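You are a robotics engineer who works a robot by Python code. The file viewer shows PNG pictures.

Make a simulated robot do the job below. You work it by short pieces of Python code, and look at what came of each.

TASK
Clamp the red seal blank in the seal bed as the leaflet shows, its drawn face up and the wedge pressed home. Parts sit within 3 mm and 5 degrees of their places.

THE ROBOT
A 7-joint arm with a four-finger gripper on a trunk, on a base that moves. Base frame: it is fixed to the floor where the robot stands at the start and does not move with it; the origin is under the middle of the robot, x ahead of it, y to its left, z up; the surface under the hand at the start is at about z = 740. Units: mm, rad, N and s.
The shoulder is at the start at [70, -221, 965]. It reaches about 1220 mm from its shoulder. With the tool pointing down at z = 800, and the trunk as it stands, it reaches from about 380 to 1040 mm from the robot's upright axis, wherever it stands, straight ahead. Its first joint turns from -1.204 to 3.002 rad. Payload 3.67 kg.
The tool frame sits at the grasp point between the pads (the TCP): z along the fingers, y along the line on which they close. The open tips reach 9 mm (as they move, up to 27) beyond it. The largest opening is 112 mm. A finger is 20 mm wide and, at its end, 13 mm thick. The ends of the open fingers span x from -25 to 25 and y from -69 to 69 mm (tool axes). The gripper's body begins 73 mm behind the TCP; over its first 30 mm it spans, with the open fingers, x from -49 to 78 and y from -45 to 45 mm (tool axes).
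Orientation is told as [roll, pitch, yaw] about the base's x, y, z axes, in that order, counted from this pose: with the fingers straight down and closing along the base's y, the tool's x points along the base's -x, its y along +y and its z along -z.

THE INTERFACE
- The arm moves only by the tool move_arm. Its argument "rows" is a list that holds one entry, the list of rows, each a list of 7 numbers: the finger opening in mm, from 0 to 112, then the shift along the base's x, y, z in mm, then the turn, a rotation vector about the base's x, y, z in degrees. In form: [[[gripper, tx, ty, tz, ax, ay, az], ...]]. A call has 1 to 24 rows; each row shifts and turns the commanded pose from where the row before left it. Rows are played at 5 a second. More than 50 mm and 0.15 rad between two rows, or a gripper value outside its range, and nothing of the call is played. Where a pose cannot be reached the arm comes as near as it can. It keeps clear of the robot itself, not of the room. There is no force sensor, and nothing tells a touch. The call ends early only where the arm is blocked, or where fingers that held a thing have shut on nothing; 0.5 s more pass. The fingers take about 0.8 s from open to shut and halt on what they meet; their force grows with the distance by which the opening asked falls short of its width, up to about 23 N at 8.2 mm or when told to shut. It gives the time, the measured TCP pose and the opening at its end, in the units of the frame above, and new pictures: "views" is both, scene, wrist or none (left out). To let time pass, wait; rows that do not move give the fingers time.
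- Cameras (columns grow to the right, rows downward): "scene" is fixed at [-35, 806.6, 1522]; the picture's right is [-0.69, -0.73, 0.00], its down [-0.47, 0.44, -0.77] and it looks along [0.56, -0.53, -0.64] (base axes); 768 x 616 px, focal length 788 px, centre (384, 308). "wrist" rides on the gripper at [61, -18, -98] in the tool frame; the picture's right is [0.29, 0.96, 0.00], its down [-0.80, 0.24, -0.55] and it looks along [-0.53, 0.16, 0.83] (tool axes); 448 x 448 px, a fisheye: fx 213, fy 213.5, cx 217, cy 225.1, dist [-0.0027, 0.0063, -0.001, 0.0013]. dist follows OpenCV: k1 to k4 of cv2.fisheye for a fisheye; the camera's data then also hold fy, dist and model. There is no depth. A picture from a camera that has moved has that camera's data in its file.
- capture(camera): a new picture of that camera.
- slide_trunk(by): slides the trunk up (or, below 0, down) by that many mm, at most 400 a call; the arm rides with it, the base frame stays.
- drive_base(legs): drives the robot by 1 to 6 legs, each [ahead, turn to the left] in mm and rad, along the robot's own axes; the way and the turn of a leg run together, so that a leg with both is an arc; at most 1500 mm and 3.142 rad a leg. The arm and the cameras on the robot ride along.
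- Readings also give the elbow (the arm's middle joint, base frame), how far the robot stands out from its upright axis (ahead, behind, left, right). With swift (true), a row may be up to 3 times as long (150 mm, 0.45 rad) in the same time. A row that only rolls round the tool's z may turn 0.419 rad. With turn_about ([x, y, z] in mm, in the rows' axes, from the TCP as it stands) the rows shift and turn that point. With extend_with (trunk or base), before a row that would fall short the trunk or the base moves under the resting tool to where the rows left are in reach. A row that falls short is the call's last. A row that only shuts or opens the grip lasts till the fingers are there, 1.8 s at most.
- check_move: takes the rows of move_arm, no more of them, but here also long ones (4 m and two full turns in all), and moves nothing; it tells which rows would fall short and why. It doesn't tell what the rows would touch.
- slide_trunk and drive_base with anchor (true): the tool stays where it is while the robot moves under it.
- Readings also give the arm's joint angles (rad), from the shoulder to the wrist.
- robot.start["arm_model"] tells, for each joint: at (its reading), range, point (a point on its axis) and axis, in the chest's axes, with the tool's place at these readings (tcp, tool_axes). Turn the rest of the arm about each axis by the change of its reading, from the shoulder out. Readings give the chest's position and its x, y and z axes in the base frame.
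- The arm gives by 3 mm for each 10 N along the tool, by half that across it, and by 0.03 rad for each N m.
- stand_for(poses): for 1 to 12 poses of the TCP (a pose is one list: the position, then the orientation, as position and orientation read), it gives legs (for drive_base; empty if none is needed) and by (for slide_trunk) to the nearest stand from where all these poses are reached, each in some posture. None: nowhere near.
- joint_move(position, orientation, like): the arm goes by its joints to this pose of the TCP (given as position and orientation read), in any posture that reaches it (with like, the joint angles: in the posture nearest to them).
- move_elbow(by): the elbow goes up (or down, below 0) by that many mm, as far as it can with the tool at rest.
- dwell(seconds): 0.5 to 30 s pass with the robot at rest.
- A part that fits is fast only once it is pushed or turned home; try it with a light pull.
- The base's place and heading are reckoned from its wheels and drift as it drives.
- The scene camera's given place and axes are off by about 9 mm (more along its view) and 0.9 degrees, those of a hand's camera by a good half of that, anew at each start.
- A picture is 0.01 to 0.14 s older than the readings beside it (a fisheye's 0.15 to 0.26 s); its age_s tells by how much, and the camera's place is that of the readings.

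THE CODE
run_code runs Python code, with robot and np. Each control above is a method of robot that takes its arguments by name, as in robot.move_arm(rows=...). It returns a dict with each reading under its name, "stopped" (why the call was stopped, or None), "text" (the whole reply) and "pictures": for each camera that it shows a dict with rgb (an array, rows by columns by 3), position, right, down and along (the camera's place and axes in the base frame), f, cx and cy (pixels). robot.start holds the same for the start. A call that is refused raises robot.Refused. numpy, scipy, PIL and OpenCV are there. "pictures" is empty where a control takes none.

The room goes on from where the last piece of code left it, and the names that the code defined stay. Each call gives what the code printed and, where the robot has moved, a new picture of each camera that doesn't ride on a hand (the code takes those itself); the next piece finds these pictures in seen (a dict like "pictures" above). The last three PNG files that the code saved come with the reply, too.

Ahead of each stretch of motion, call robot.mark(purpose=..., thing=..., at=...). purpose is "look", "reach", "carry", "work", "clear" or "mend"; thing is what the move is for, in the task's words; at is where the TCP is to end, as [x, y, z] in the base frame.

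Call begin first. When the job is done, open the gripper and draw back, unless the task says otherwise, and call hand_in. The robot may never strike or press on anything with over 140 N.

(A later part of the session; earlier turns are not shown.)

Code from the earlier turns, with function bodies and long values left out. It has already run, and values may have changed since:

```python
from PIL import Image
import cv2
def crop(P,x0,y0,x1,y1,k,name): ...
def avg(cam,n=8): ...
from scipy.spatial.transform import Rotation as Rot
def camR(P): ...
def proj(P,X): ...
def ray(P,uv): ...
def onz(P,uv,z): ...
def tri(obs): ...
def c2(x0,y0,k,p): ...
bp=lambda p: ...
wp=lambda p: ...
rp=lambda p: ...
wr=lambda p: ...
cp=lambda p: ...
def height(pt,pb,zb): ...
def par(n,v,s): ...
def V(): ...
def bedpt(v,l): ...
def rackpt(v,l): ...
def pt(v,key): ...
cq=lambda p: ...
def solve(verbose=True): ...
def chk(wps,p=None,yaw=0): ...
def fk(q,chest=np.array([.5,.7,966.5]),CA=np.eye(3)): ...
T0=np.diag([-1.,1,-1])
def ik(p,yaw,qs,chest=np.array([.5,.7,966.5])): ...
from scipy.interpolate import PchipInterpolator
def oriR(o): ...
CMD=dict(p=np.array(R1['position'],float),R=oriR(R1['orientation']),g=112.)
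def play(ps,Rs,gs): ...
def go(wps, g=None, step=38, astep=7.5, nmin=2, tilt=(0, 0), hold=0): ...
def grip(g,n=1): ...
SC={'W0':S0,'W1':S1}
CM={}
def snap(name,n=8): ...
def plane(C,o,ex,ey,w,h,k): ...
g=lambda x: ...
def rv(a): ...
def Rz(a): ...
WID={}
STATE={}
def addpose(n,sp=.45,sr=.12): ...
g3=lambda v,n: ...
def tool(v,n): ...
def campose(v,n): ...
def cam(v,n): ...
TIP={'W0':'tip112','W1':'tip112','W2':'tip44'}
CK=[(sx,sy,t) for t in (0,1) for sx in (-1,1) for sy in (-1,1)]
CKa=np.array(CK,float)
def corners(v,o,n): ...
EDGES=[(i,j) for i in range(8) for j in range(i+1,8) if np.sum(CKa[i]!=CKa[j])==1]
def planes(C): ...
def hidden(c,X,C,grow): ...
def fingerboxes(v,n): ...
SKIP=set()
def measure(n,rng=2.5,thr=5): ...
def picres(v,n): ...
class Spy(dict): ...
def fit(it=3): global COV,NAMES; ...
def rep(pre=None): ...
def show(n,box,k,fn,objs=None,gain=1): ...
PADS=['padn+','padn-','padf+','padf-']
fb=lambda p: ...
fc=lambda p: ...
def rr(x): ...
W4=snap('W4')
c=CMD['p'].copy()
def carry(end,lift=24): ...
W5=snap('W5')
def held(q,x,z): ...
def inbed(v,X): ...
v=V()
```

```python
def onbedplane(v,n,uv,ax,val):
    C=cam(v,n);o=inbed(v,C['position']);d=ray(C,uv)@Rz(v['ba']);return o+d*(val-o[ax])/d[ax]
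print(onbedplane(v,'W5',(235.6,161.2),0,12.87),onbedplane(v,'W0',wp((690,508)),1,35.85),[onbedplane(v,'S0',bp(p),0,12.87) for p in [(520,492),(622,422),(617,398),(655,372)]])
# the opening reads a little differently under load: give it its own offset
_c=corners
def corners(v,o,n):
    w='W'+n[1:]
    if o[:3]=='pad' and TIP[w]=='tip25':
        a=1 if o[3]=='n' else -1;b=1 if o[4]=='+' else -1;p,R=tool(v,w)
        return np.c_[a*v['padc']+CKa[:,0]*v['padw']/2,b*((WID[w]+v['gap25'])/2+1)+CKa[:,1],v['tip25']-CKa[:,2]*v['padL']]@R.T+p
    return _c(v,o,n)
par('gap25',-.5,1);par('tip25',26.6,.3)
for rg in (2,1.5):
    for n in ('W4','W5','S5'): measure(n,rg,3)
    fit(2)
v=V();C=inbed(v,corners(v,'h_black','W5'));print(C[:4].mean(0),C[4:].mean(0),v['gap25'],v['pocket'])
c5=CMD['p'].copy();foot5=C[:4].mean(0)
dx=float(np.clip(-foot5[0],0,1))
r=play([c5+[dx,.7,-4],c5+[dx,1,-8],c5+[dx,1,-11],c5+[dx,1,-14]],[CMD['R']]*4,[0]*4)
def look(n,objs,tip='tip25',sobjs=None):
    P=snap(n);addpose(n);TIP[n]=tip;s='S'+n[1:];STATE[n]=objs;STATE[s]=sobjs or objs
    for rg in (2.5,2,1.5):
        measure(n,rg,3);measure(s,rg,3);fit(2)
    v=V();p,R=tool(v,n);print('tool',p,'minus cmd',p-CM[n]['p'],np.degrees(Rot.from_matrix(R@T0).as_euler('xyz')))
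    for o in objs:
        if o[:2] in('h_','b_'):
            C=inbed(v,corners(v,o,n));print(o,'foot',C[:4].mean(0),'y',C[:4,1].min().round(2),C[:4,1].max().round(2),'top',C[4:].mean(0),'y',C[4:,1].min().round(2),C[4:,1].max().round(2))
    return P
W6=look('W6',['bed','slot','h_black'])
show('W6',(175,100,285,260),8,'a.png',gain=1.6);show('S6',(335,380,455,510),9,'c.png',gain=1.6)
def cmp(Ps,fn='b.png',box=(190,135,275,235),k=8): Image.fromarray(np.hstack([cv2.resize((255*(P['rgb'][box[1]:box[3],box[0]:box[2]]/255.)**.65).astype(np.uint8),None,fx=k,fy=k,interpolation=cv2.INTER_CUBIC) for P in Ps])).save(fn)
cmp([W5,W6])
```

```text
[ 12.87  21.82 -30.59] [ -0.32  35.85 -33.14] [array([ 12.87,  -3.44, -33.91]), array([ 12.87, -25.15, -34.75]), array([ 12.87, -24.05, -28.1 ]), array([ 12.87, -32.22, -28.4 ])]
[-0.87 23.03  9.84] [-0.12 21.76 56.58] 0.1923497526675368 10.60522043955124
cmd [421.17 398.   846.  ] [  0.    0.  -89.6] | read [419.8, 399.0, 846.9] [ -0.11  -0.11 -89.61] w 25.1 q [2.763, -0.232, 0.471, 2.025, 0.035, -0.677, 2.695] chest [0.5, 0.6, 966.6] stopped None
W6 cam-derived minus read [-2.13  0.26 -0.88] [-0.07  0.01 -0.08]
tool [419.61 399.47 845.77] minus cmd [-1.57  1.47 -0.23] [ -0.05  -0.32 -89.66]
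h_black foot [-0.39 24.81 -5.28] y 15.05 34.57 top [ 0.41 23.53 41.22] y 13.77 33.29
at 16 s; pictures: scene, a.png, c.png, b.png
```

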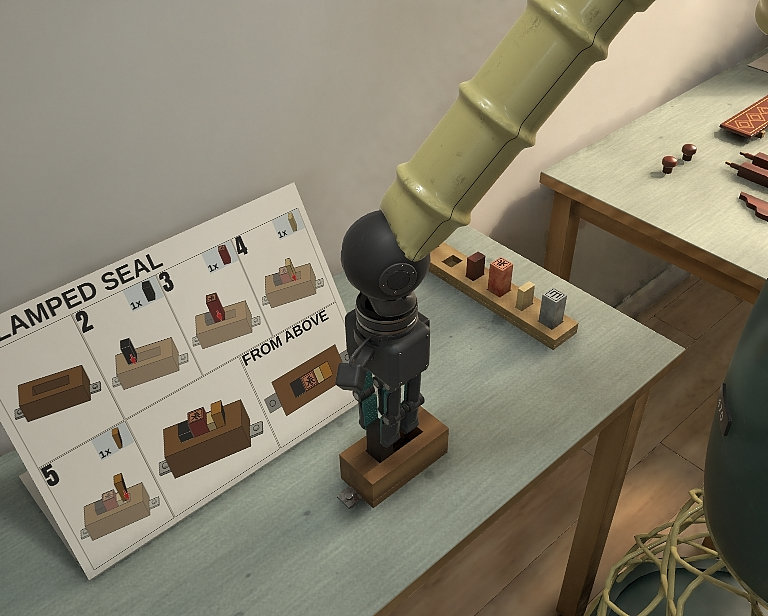

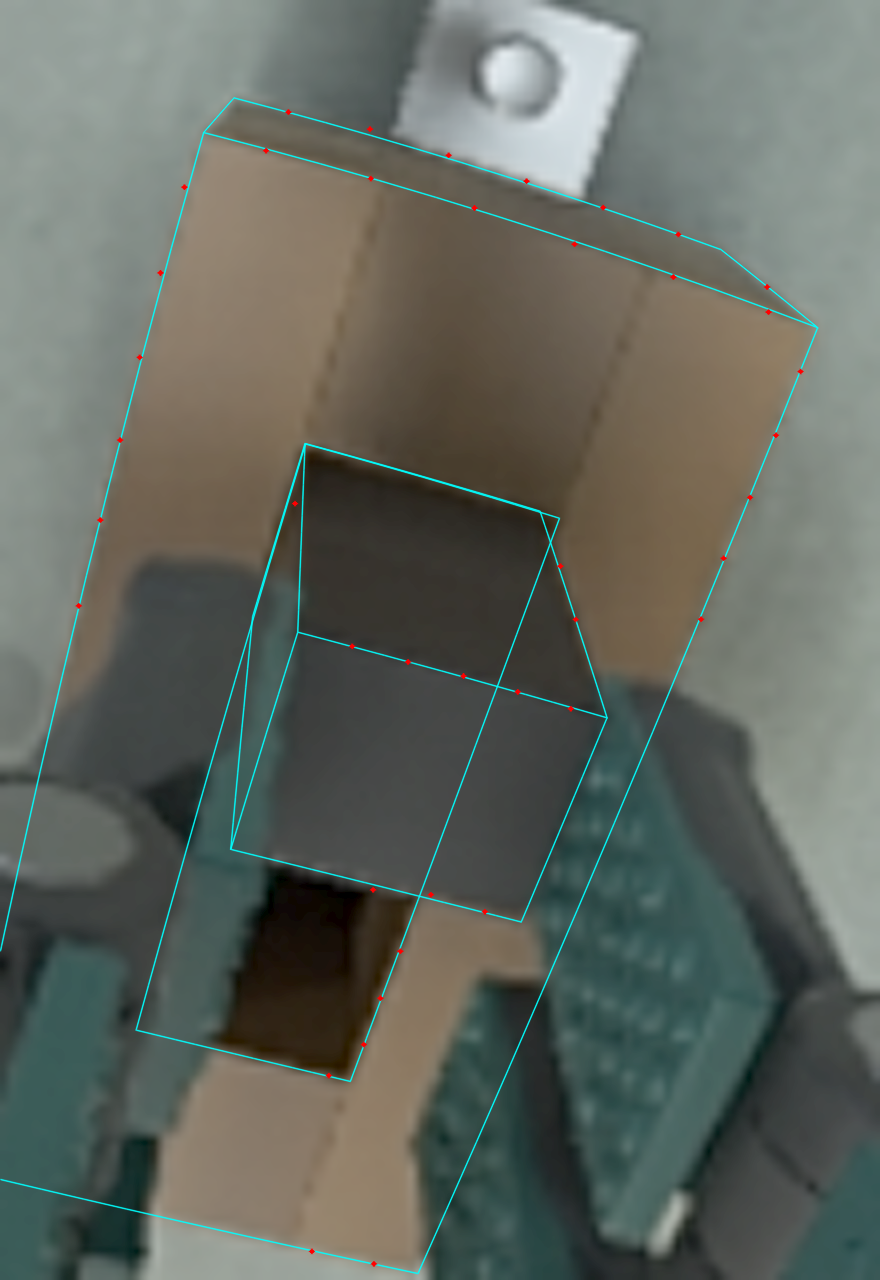

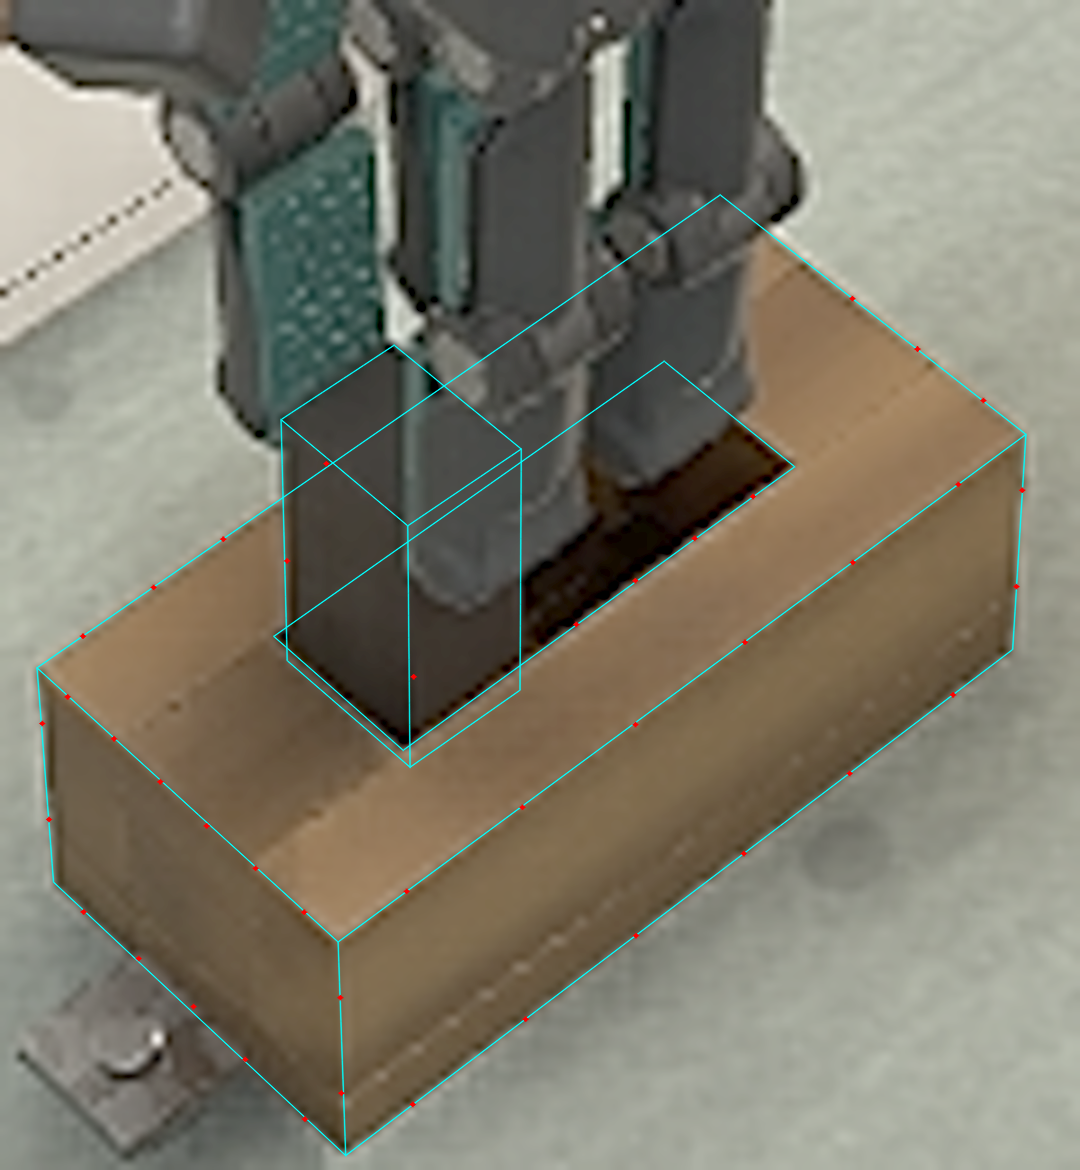

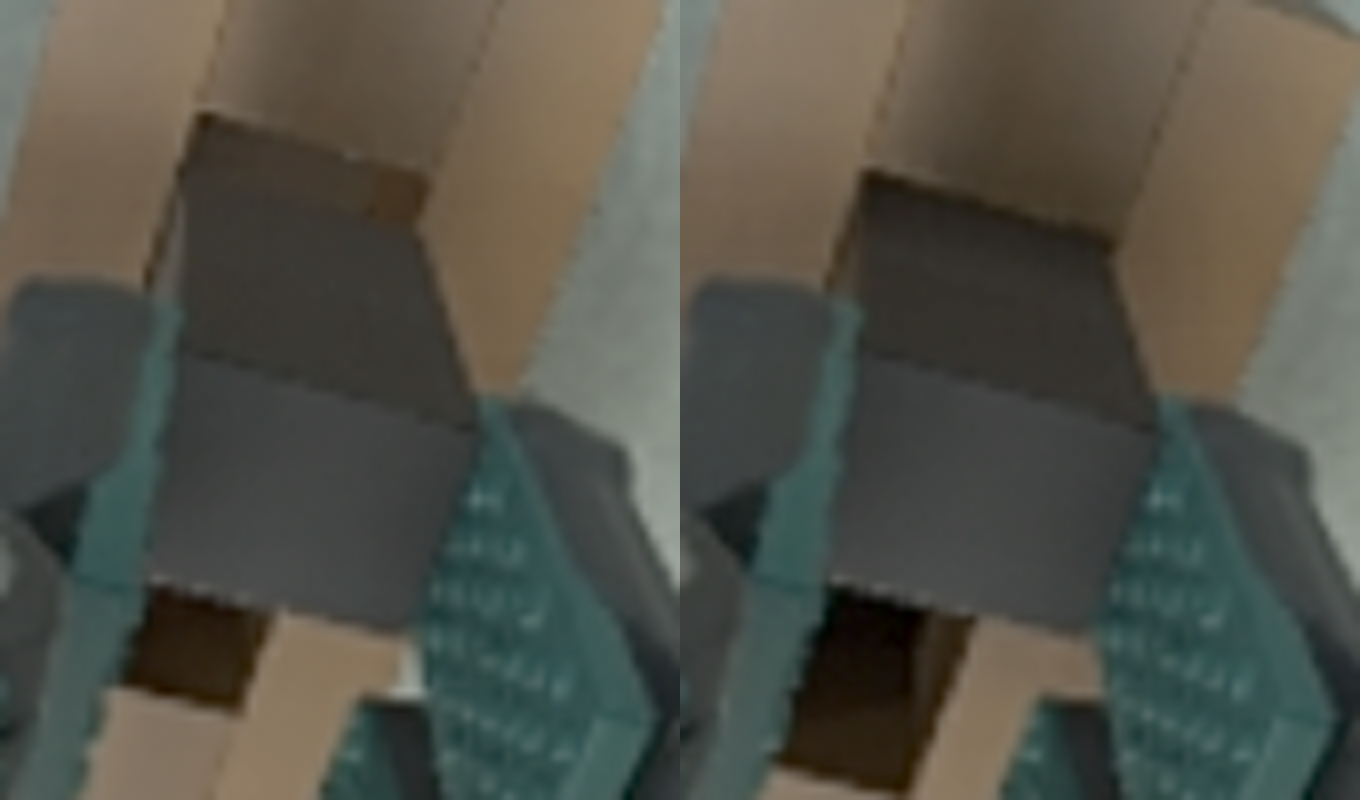

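```python
c=CMD['p'].copy()
r=play([c+[0,.2,-5],c+[0,.5,-13],c+[0,.8,-20],c+[0,1.1,-25],c+[0,1.4,-27.5],c+[0,1.7,-28.3]],[CMD['R']]*6,[0]*6)
W7=look('W7',['bed','slot'])
v=V();print(inbed(v,corners(v,'h_black','W7')))
show('W7',(170,110,290,280),7,'a.png',['bed','slot','h_black'],gain=1.6);show('S7',(335,380,455,510),9,'c.png',['bed','slot','h_black'],gain=1.6);cmp([W6,W7])
```

```text
cmd [421.17 399.7  817.7 ] [  0.    0.  -89.6] | read [419.4, 400.3, 819.3] [ -0.11  -0.29 -89.61] w 25.1 q [2.723, -0.253, 0.461, 2.032, 0.044, -0.63, 2.688] chest [0.4, 0.7, 966.6] stopped None
W7 cam-derived minus read [ 0.77  0.32 -0.71] [ 0.13  0.09 -0.15]
tool [419.81 400.16 819.05] minus cmd [-1.36  0.46  1.35] [ -0.19  -0.27 -89.77]
[[-12.46  35.14 -31.58]
 [ 12.05  35.07 -32.03]
 [-12.52  15.64 -32.11]
 [ 11.99  15.57 -32.56]
 [-11.6   33.88  14.96]
 [ 12.91  33.81  14.51]
 [-11.67  14.38  14.43]
 [ 12.84  14.31  13.98]]
at 17 s; pictures: scene, a.png, c.png, b.png
```

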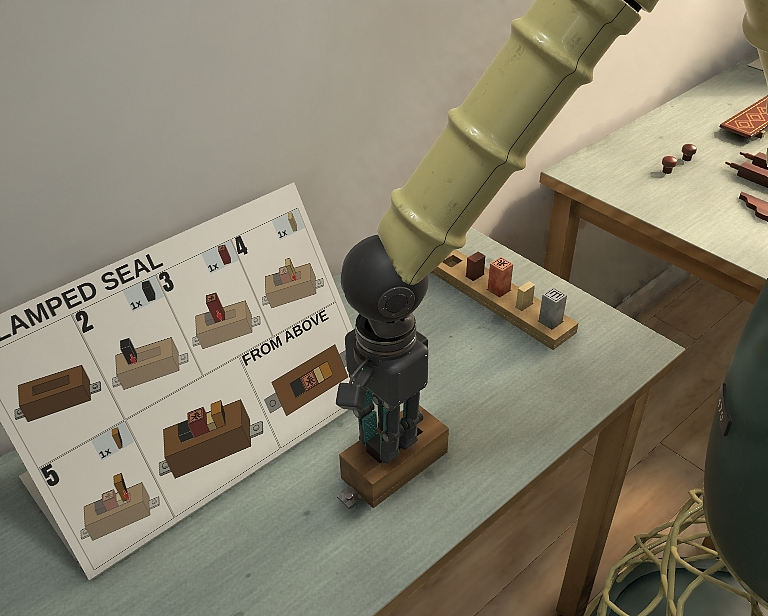

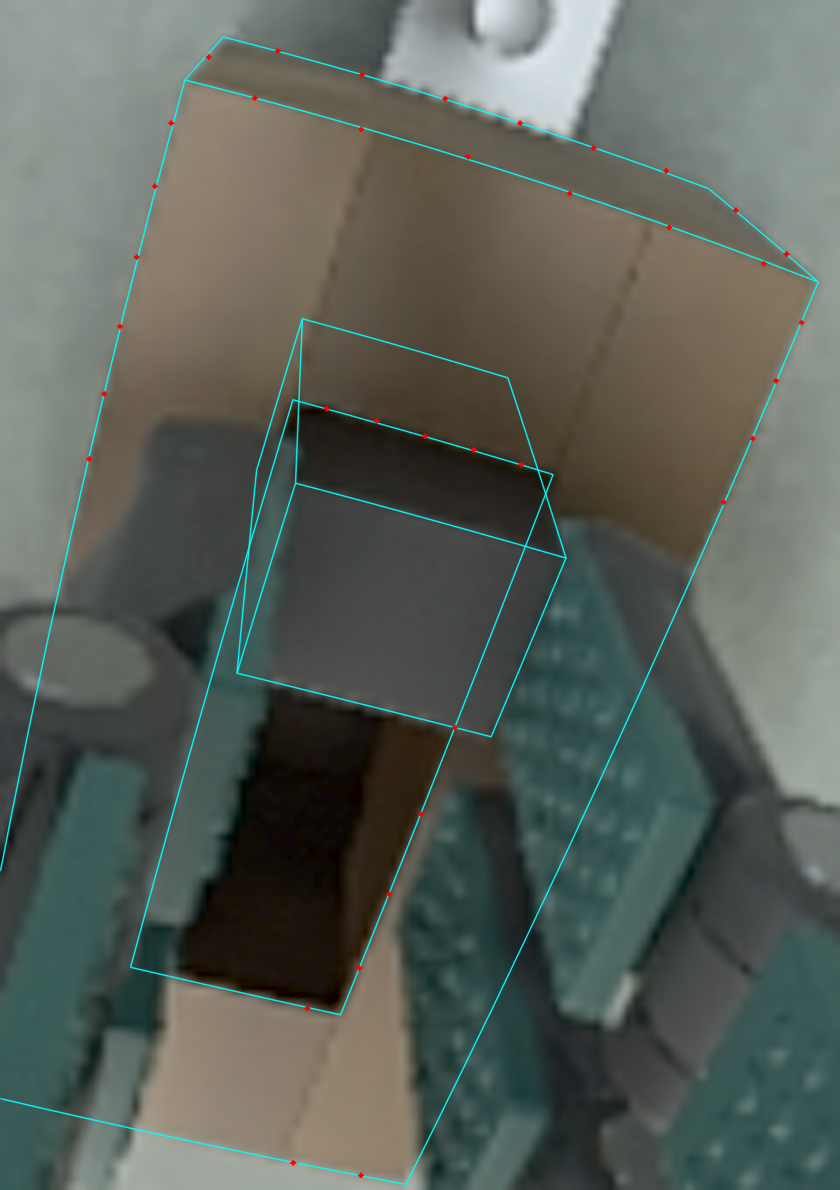

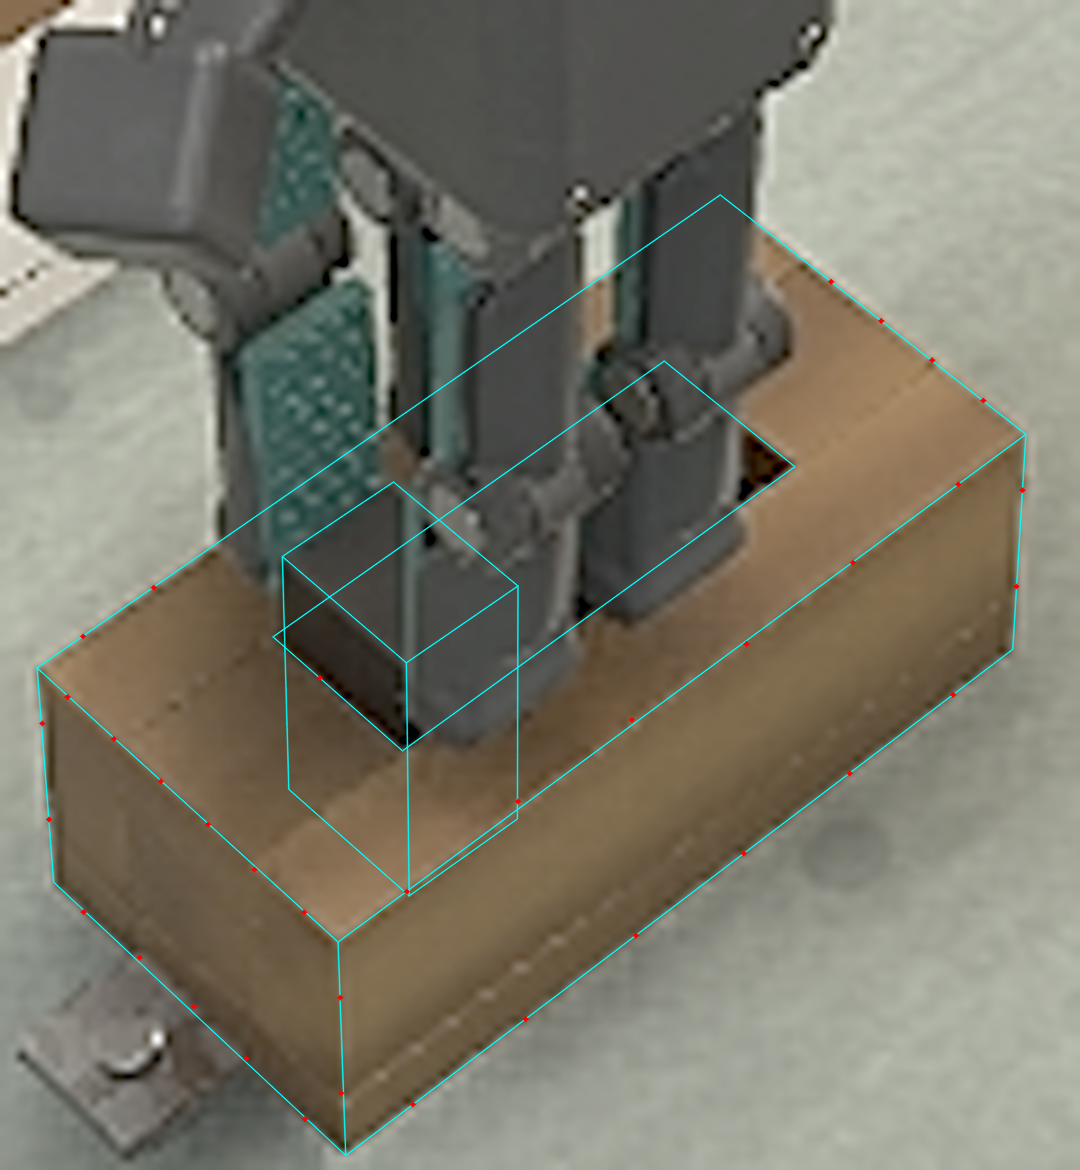

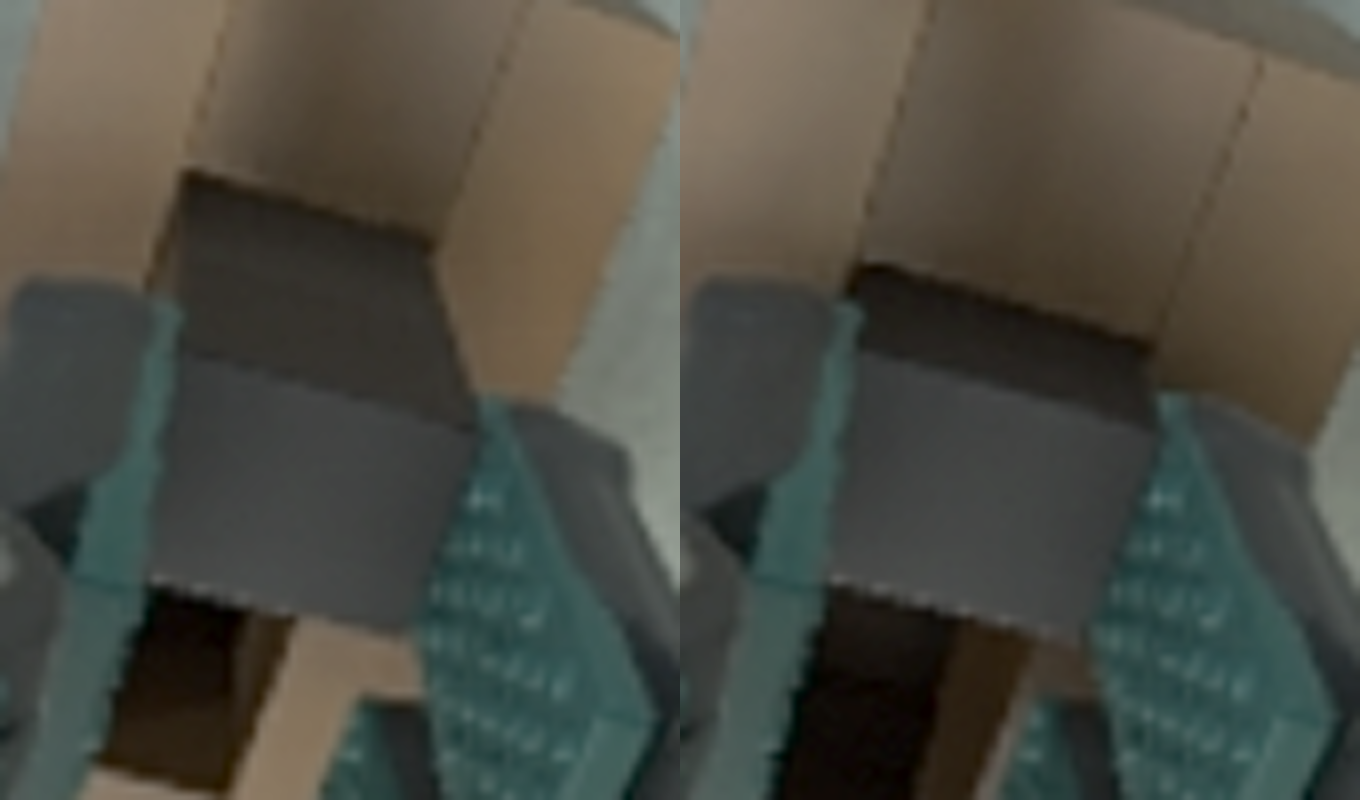

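```python
c=CMD['p'].copy()
r=play([c+[-.1,1,-.4],c+[-.2,1.6,-1.3]],[CMD['R']]*2,[0]*2)
W8=snap('W8');cmp([W7,W8])
robot.mark(purpose='clear',thing='black spacer',at=[421,401,850])
c=CMD['p'].copy()
r=play([c,c,c+[0,0,4],c+[0,0,16],c+[0,0,30]],[CMD['R']]*5,[44]*5)
def inb(q,y,z):
    o='b_'+q
    for i,(a,s) in enumerate(((-y,2),(0,.5),(z,2))): par(o+f'p{i}',a,s)
    for i,s in enumerate((.2,.3,1)): par(o+f'r{i}',0,s)
inb('black',25.5,14)
W9=look('W9',['bed','slot','b_black'],'tip44')
show('W9',(170,100,290,280),7,'a.png',gain=1.6);show('S9',(335,380,455,510),9,'c.png',gain=1.6)
```

```text
cmd [420.97 401.3  816.4 ] [  0.    0.  -89.6] | read [420.3, 400.6, 818.6] [ -0.06  -0.4  -89.61] w 25.1 q [2.723, -0.257, 0.461, 2.028, 0.045, -0.632, 2.69] chest [0.4, 0.4, 966.7] stopped None
cmd [420.97 401.3  846.4 ] [  0.    0.  -89.6] | read [420.2, 401.7, 847.6] [  0.23   0.06 -89.67] w 43.9 q [2.761, -0.232, 0.473, 2.021, 0.028, -0.675, 2.705] chest [0.6, 0.8, 966.2] stopped None
W9 cam-derived minus read [ 0.62  0.71 -0.85] [ 0.13 -0.03 -0.08]
tool [420.44 402.49 846.03] minus cmd [-0.54  1.19 -0.37] [  0.2   -0.06 -89.73]
b_black foot [ -0.81  26.24 -29.68] y 16.42 36.05 top [-0.83 26.29 16.04] y 16.47 36.1
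at 20 s; pictures: scene, w.png, a.png, c.png
```

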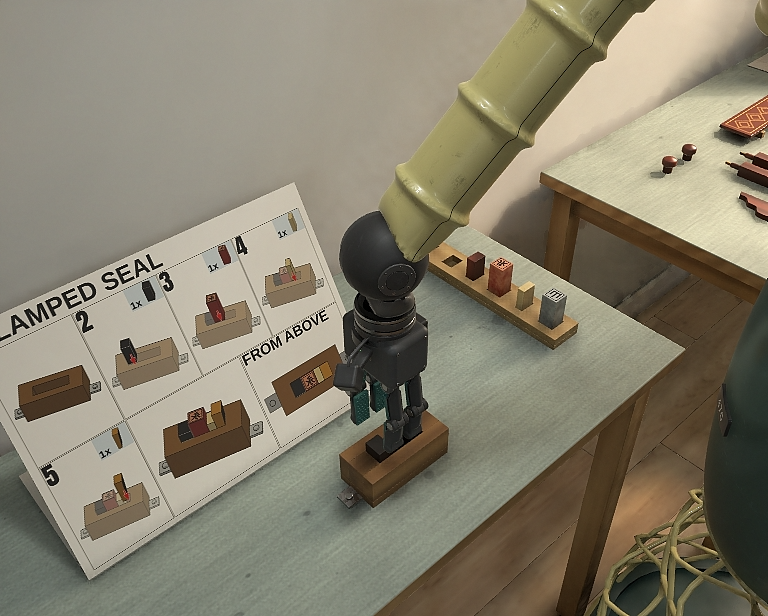

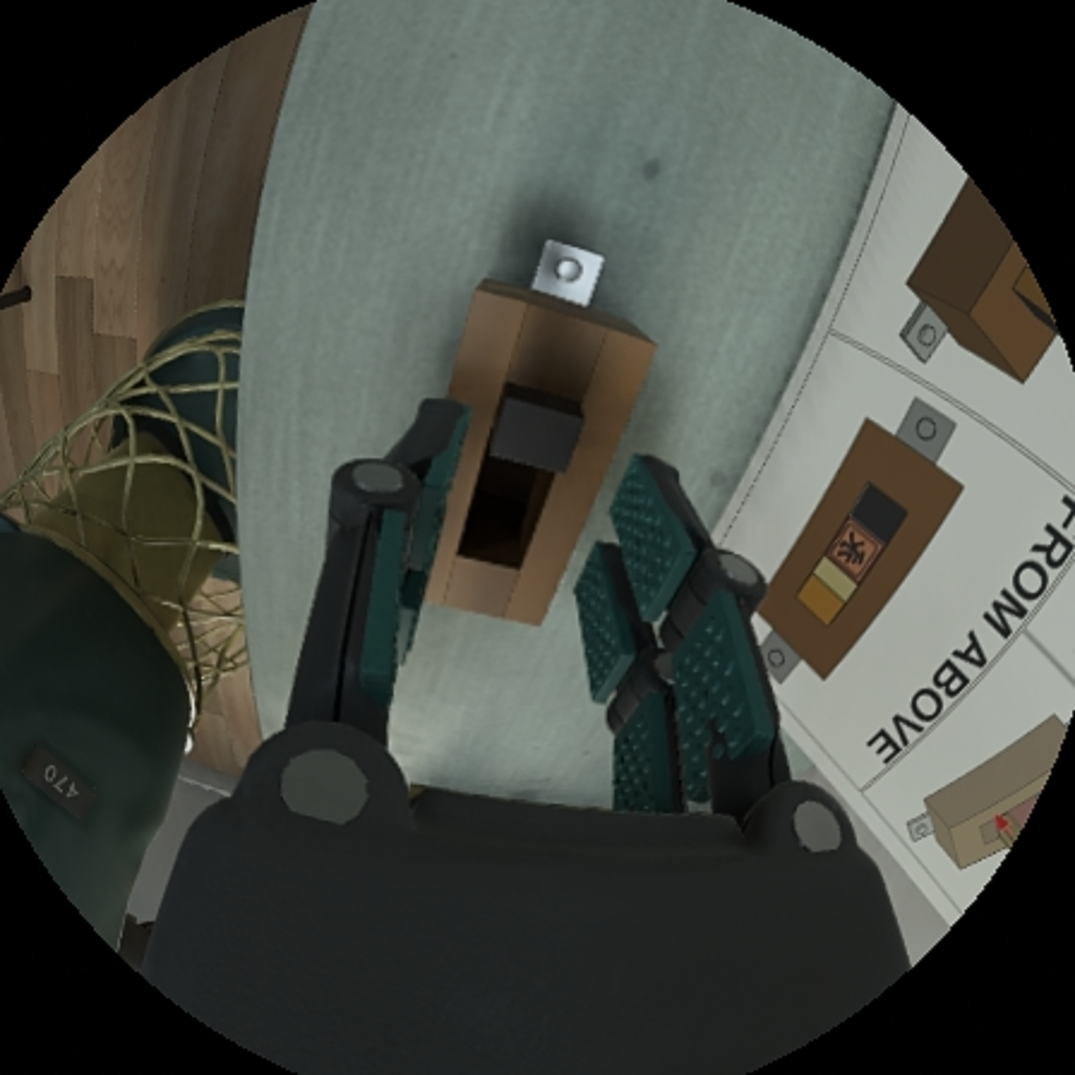

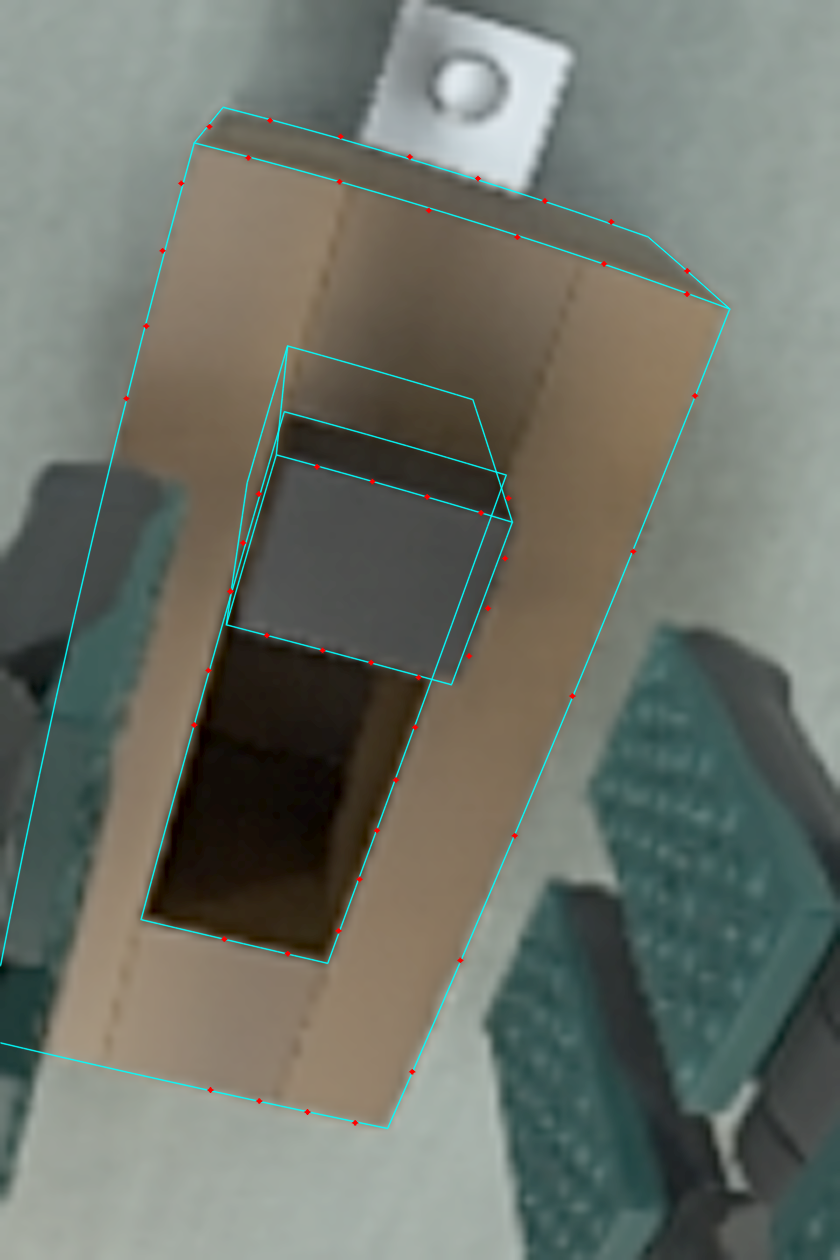

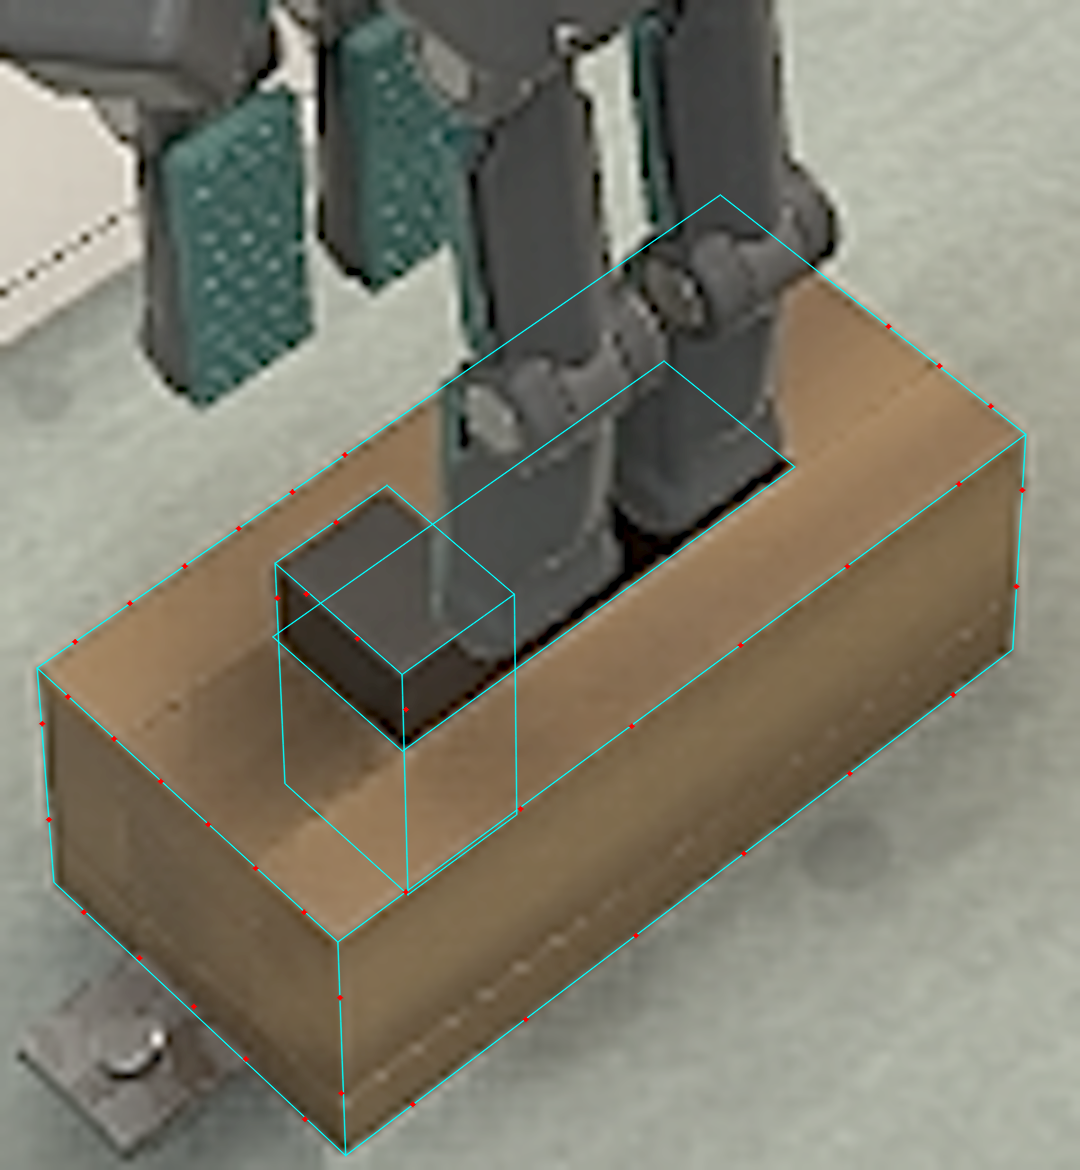

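```python
def skipside(n,o):
    for i,j in EDGES:
        if CK[i][1]==-1 and CK[j][1]==-1: SKIP.add((n,o,i,j))
skipside('W9','b_black');measure('W9',1.5,3);fit(3);v=V()
print(inbed(v,corners(v,'b_black','W9'))[4:]);rep(['pocket','pw','red','bl','sL','so'])
B=pt(v,('red',0,0,1));print(B)
robot.mark(purpose='reach',thing='red seal blank',at=[float(B[0]+14),float(B[1]),float(B[2]+8.5)])
r=go([(422,380,872,-87),(445,240,885,-52),(B[0]-8,B[1]+28,875,-5),(B[0]+15,B[1]-.6,B[2]+40,.5)],hold=1)
W10=look('W10',['rack','red','brown','pale','wedge']+PADS,'tip44',PADS)
v=V();p,R=tool(v,'W10');print('red in tool',R.T@(pt(v,('red',0,0,1))-p),v['reda'],v['redh'])
show('W10',(140,40,330,300),5,'a.png')
```

```text
[[-11.92  35.28  14.2 ]
 [ 12.71  35.33  14.2 ]
 [-11.88  15.65  14.27]
 [ 12.75  15.7   14.26]]
{'S0': (146, 0.39), 'W0': (90, 0.8), 'W1': (84, 0.65), 'W2': (60, 0.84), 'S2': (3, 1.17), 'W3': (68, 0.77), 'S3': (3, 1.53), 'W4': (59, 0.64), 'W5': (54, 0.79), 'S5': (55, 0.44), 'W6': (41, 0.8), 'S6': (42, 0.49), 'W7': (37, 0.54), 'S7': (36, 0.42), 'W9': (49, 0.69), 'S9': (43, 0.34)}
sL 71.25±0.13; so 0.39±0.06; pw 24.57±0.31; redu -24.76±0.32; redv 0.18±0.25; redt 24.68±0.34; redh 50.00±3.00; redw 0.02±0.42; reda 0.42±0.32; blacku 74.82±0.22; blackv 0.19±0.10; blackt 19.63±0.09; blackh 36.00±0.26; blackw 0.06±0.33; blacka 0.12±0.38; pocket 9.79±0.64
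[549.63  56.34 809.84]
cmd [564.63  55.74 849.84] [0.  0.  0.5] | read [565.2, 55.2, 849.9] [0.06 0.17 0.34] w 43.9 q [2.941, 0.6, 0.124, 2.391, -0.899, -0.824, 1.349] chest [0.9, 0.4, 966.7] stopped None
W10 cam-derived minus read [-0.64  1.67 -0.66] [-0.01 -0.2   0.04]
tool [564.6   56.35 849.86] minus cmd [-0.04  0.61  0.02] [ 0.08 -0.01  0.4 ]
red in tool [15.05  0.08 40.52] 0.5022265083619931 49.48953592178964
at 24 s; pictures: scene, w.png, a.png
```

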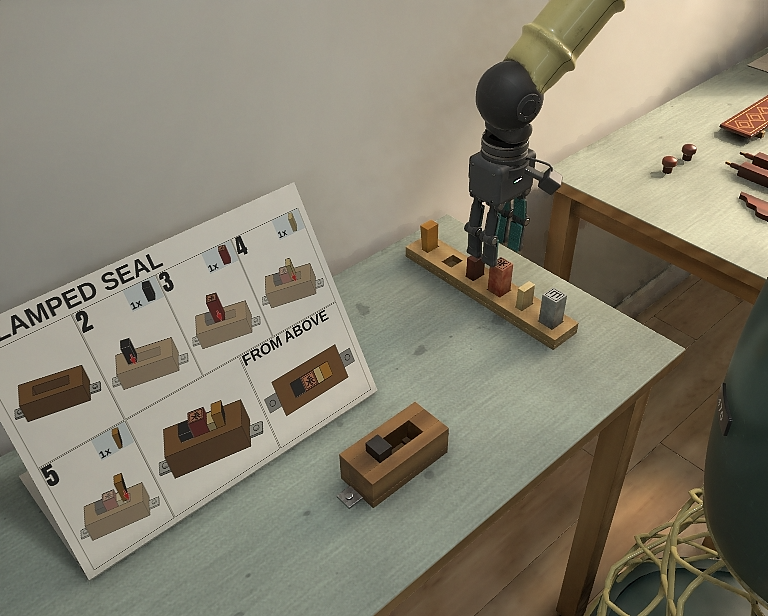

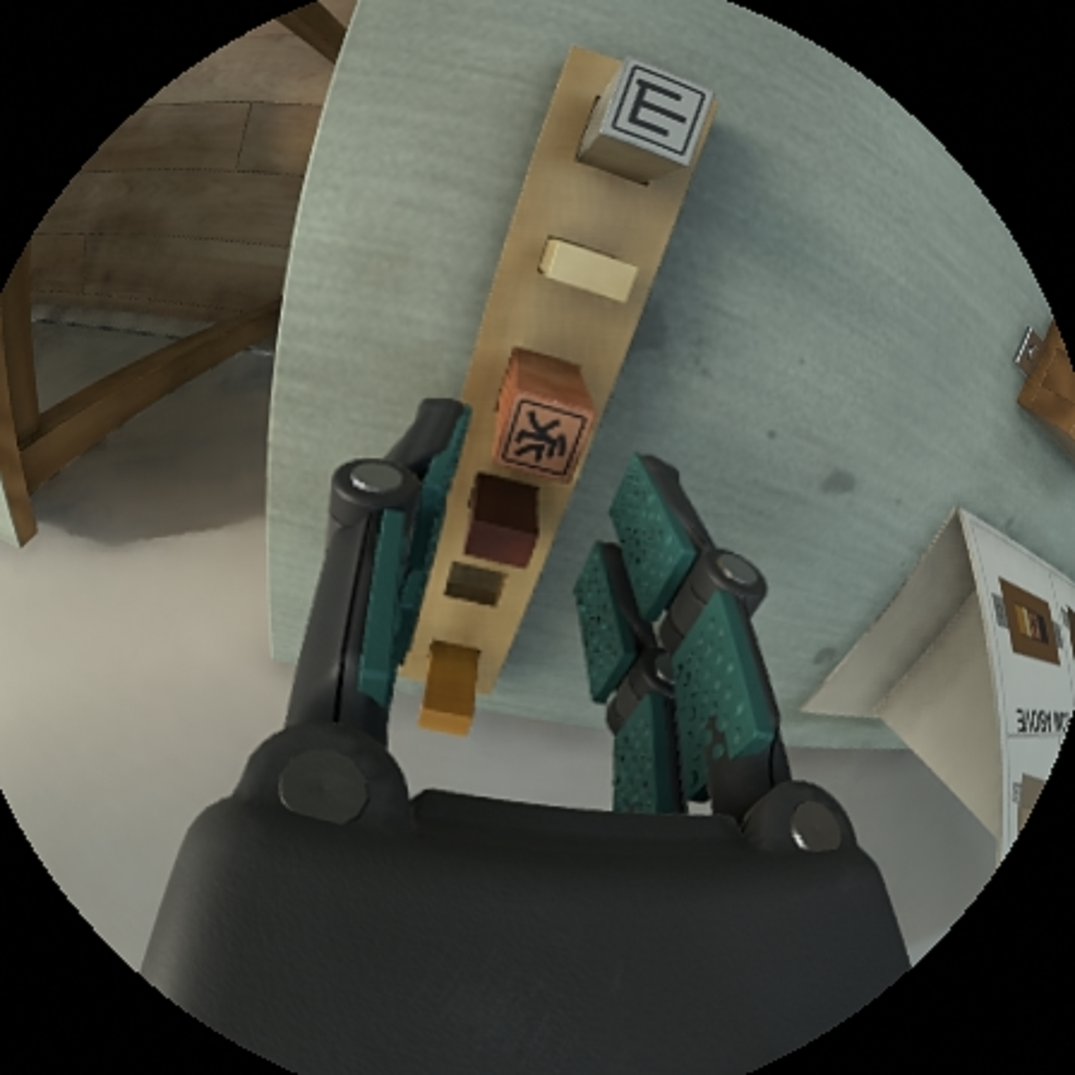

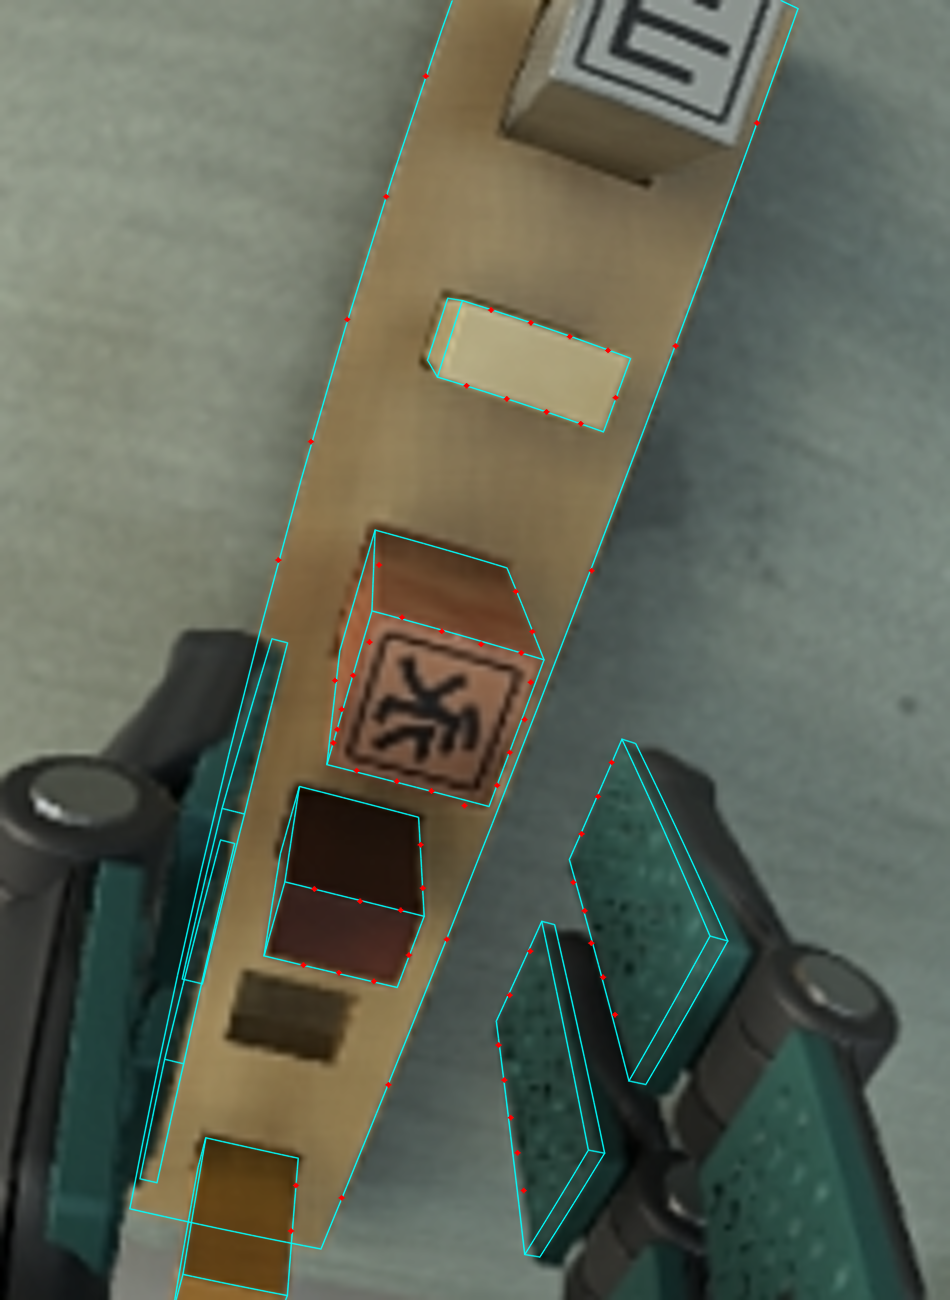

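```python
c=CMD['p'].copy()
r=go([(c[0]-.7,c[1]+.1,c[2]-32,.5)],step=14)
r=grip(0,2)
W11=snap('W11')
crop(W11,140,120,330,330,5,'a.png');crop(SC['W11'],440,210,560,320,8,'c.png')
```

```text
cmd [563.93  55.84 817.84] [0.  0.  0.5] | read [565.0, 56.4, 817.5] [-0.06  0.    0.29] w 43.9 q [2.882, 0.579, 0.105, 2.409, -0.953, -0.745, 1.388] chest [0.6, 0.5, 966.6] stopped None
cmd [563.93  55.84 817.84] [0.  0.  0.5] | read [565.2, 56.4, 817.0] [-0.06  0.11  0.29] w 25.2 q [2.88, 0.579, 0.105, 2.407, -0.953, -0.745, 1.386] chest [0.7, 0.5, 966.7] stopped None
at 26 s; pictures: scene, w.png, a.png, c.png
```

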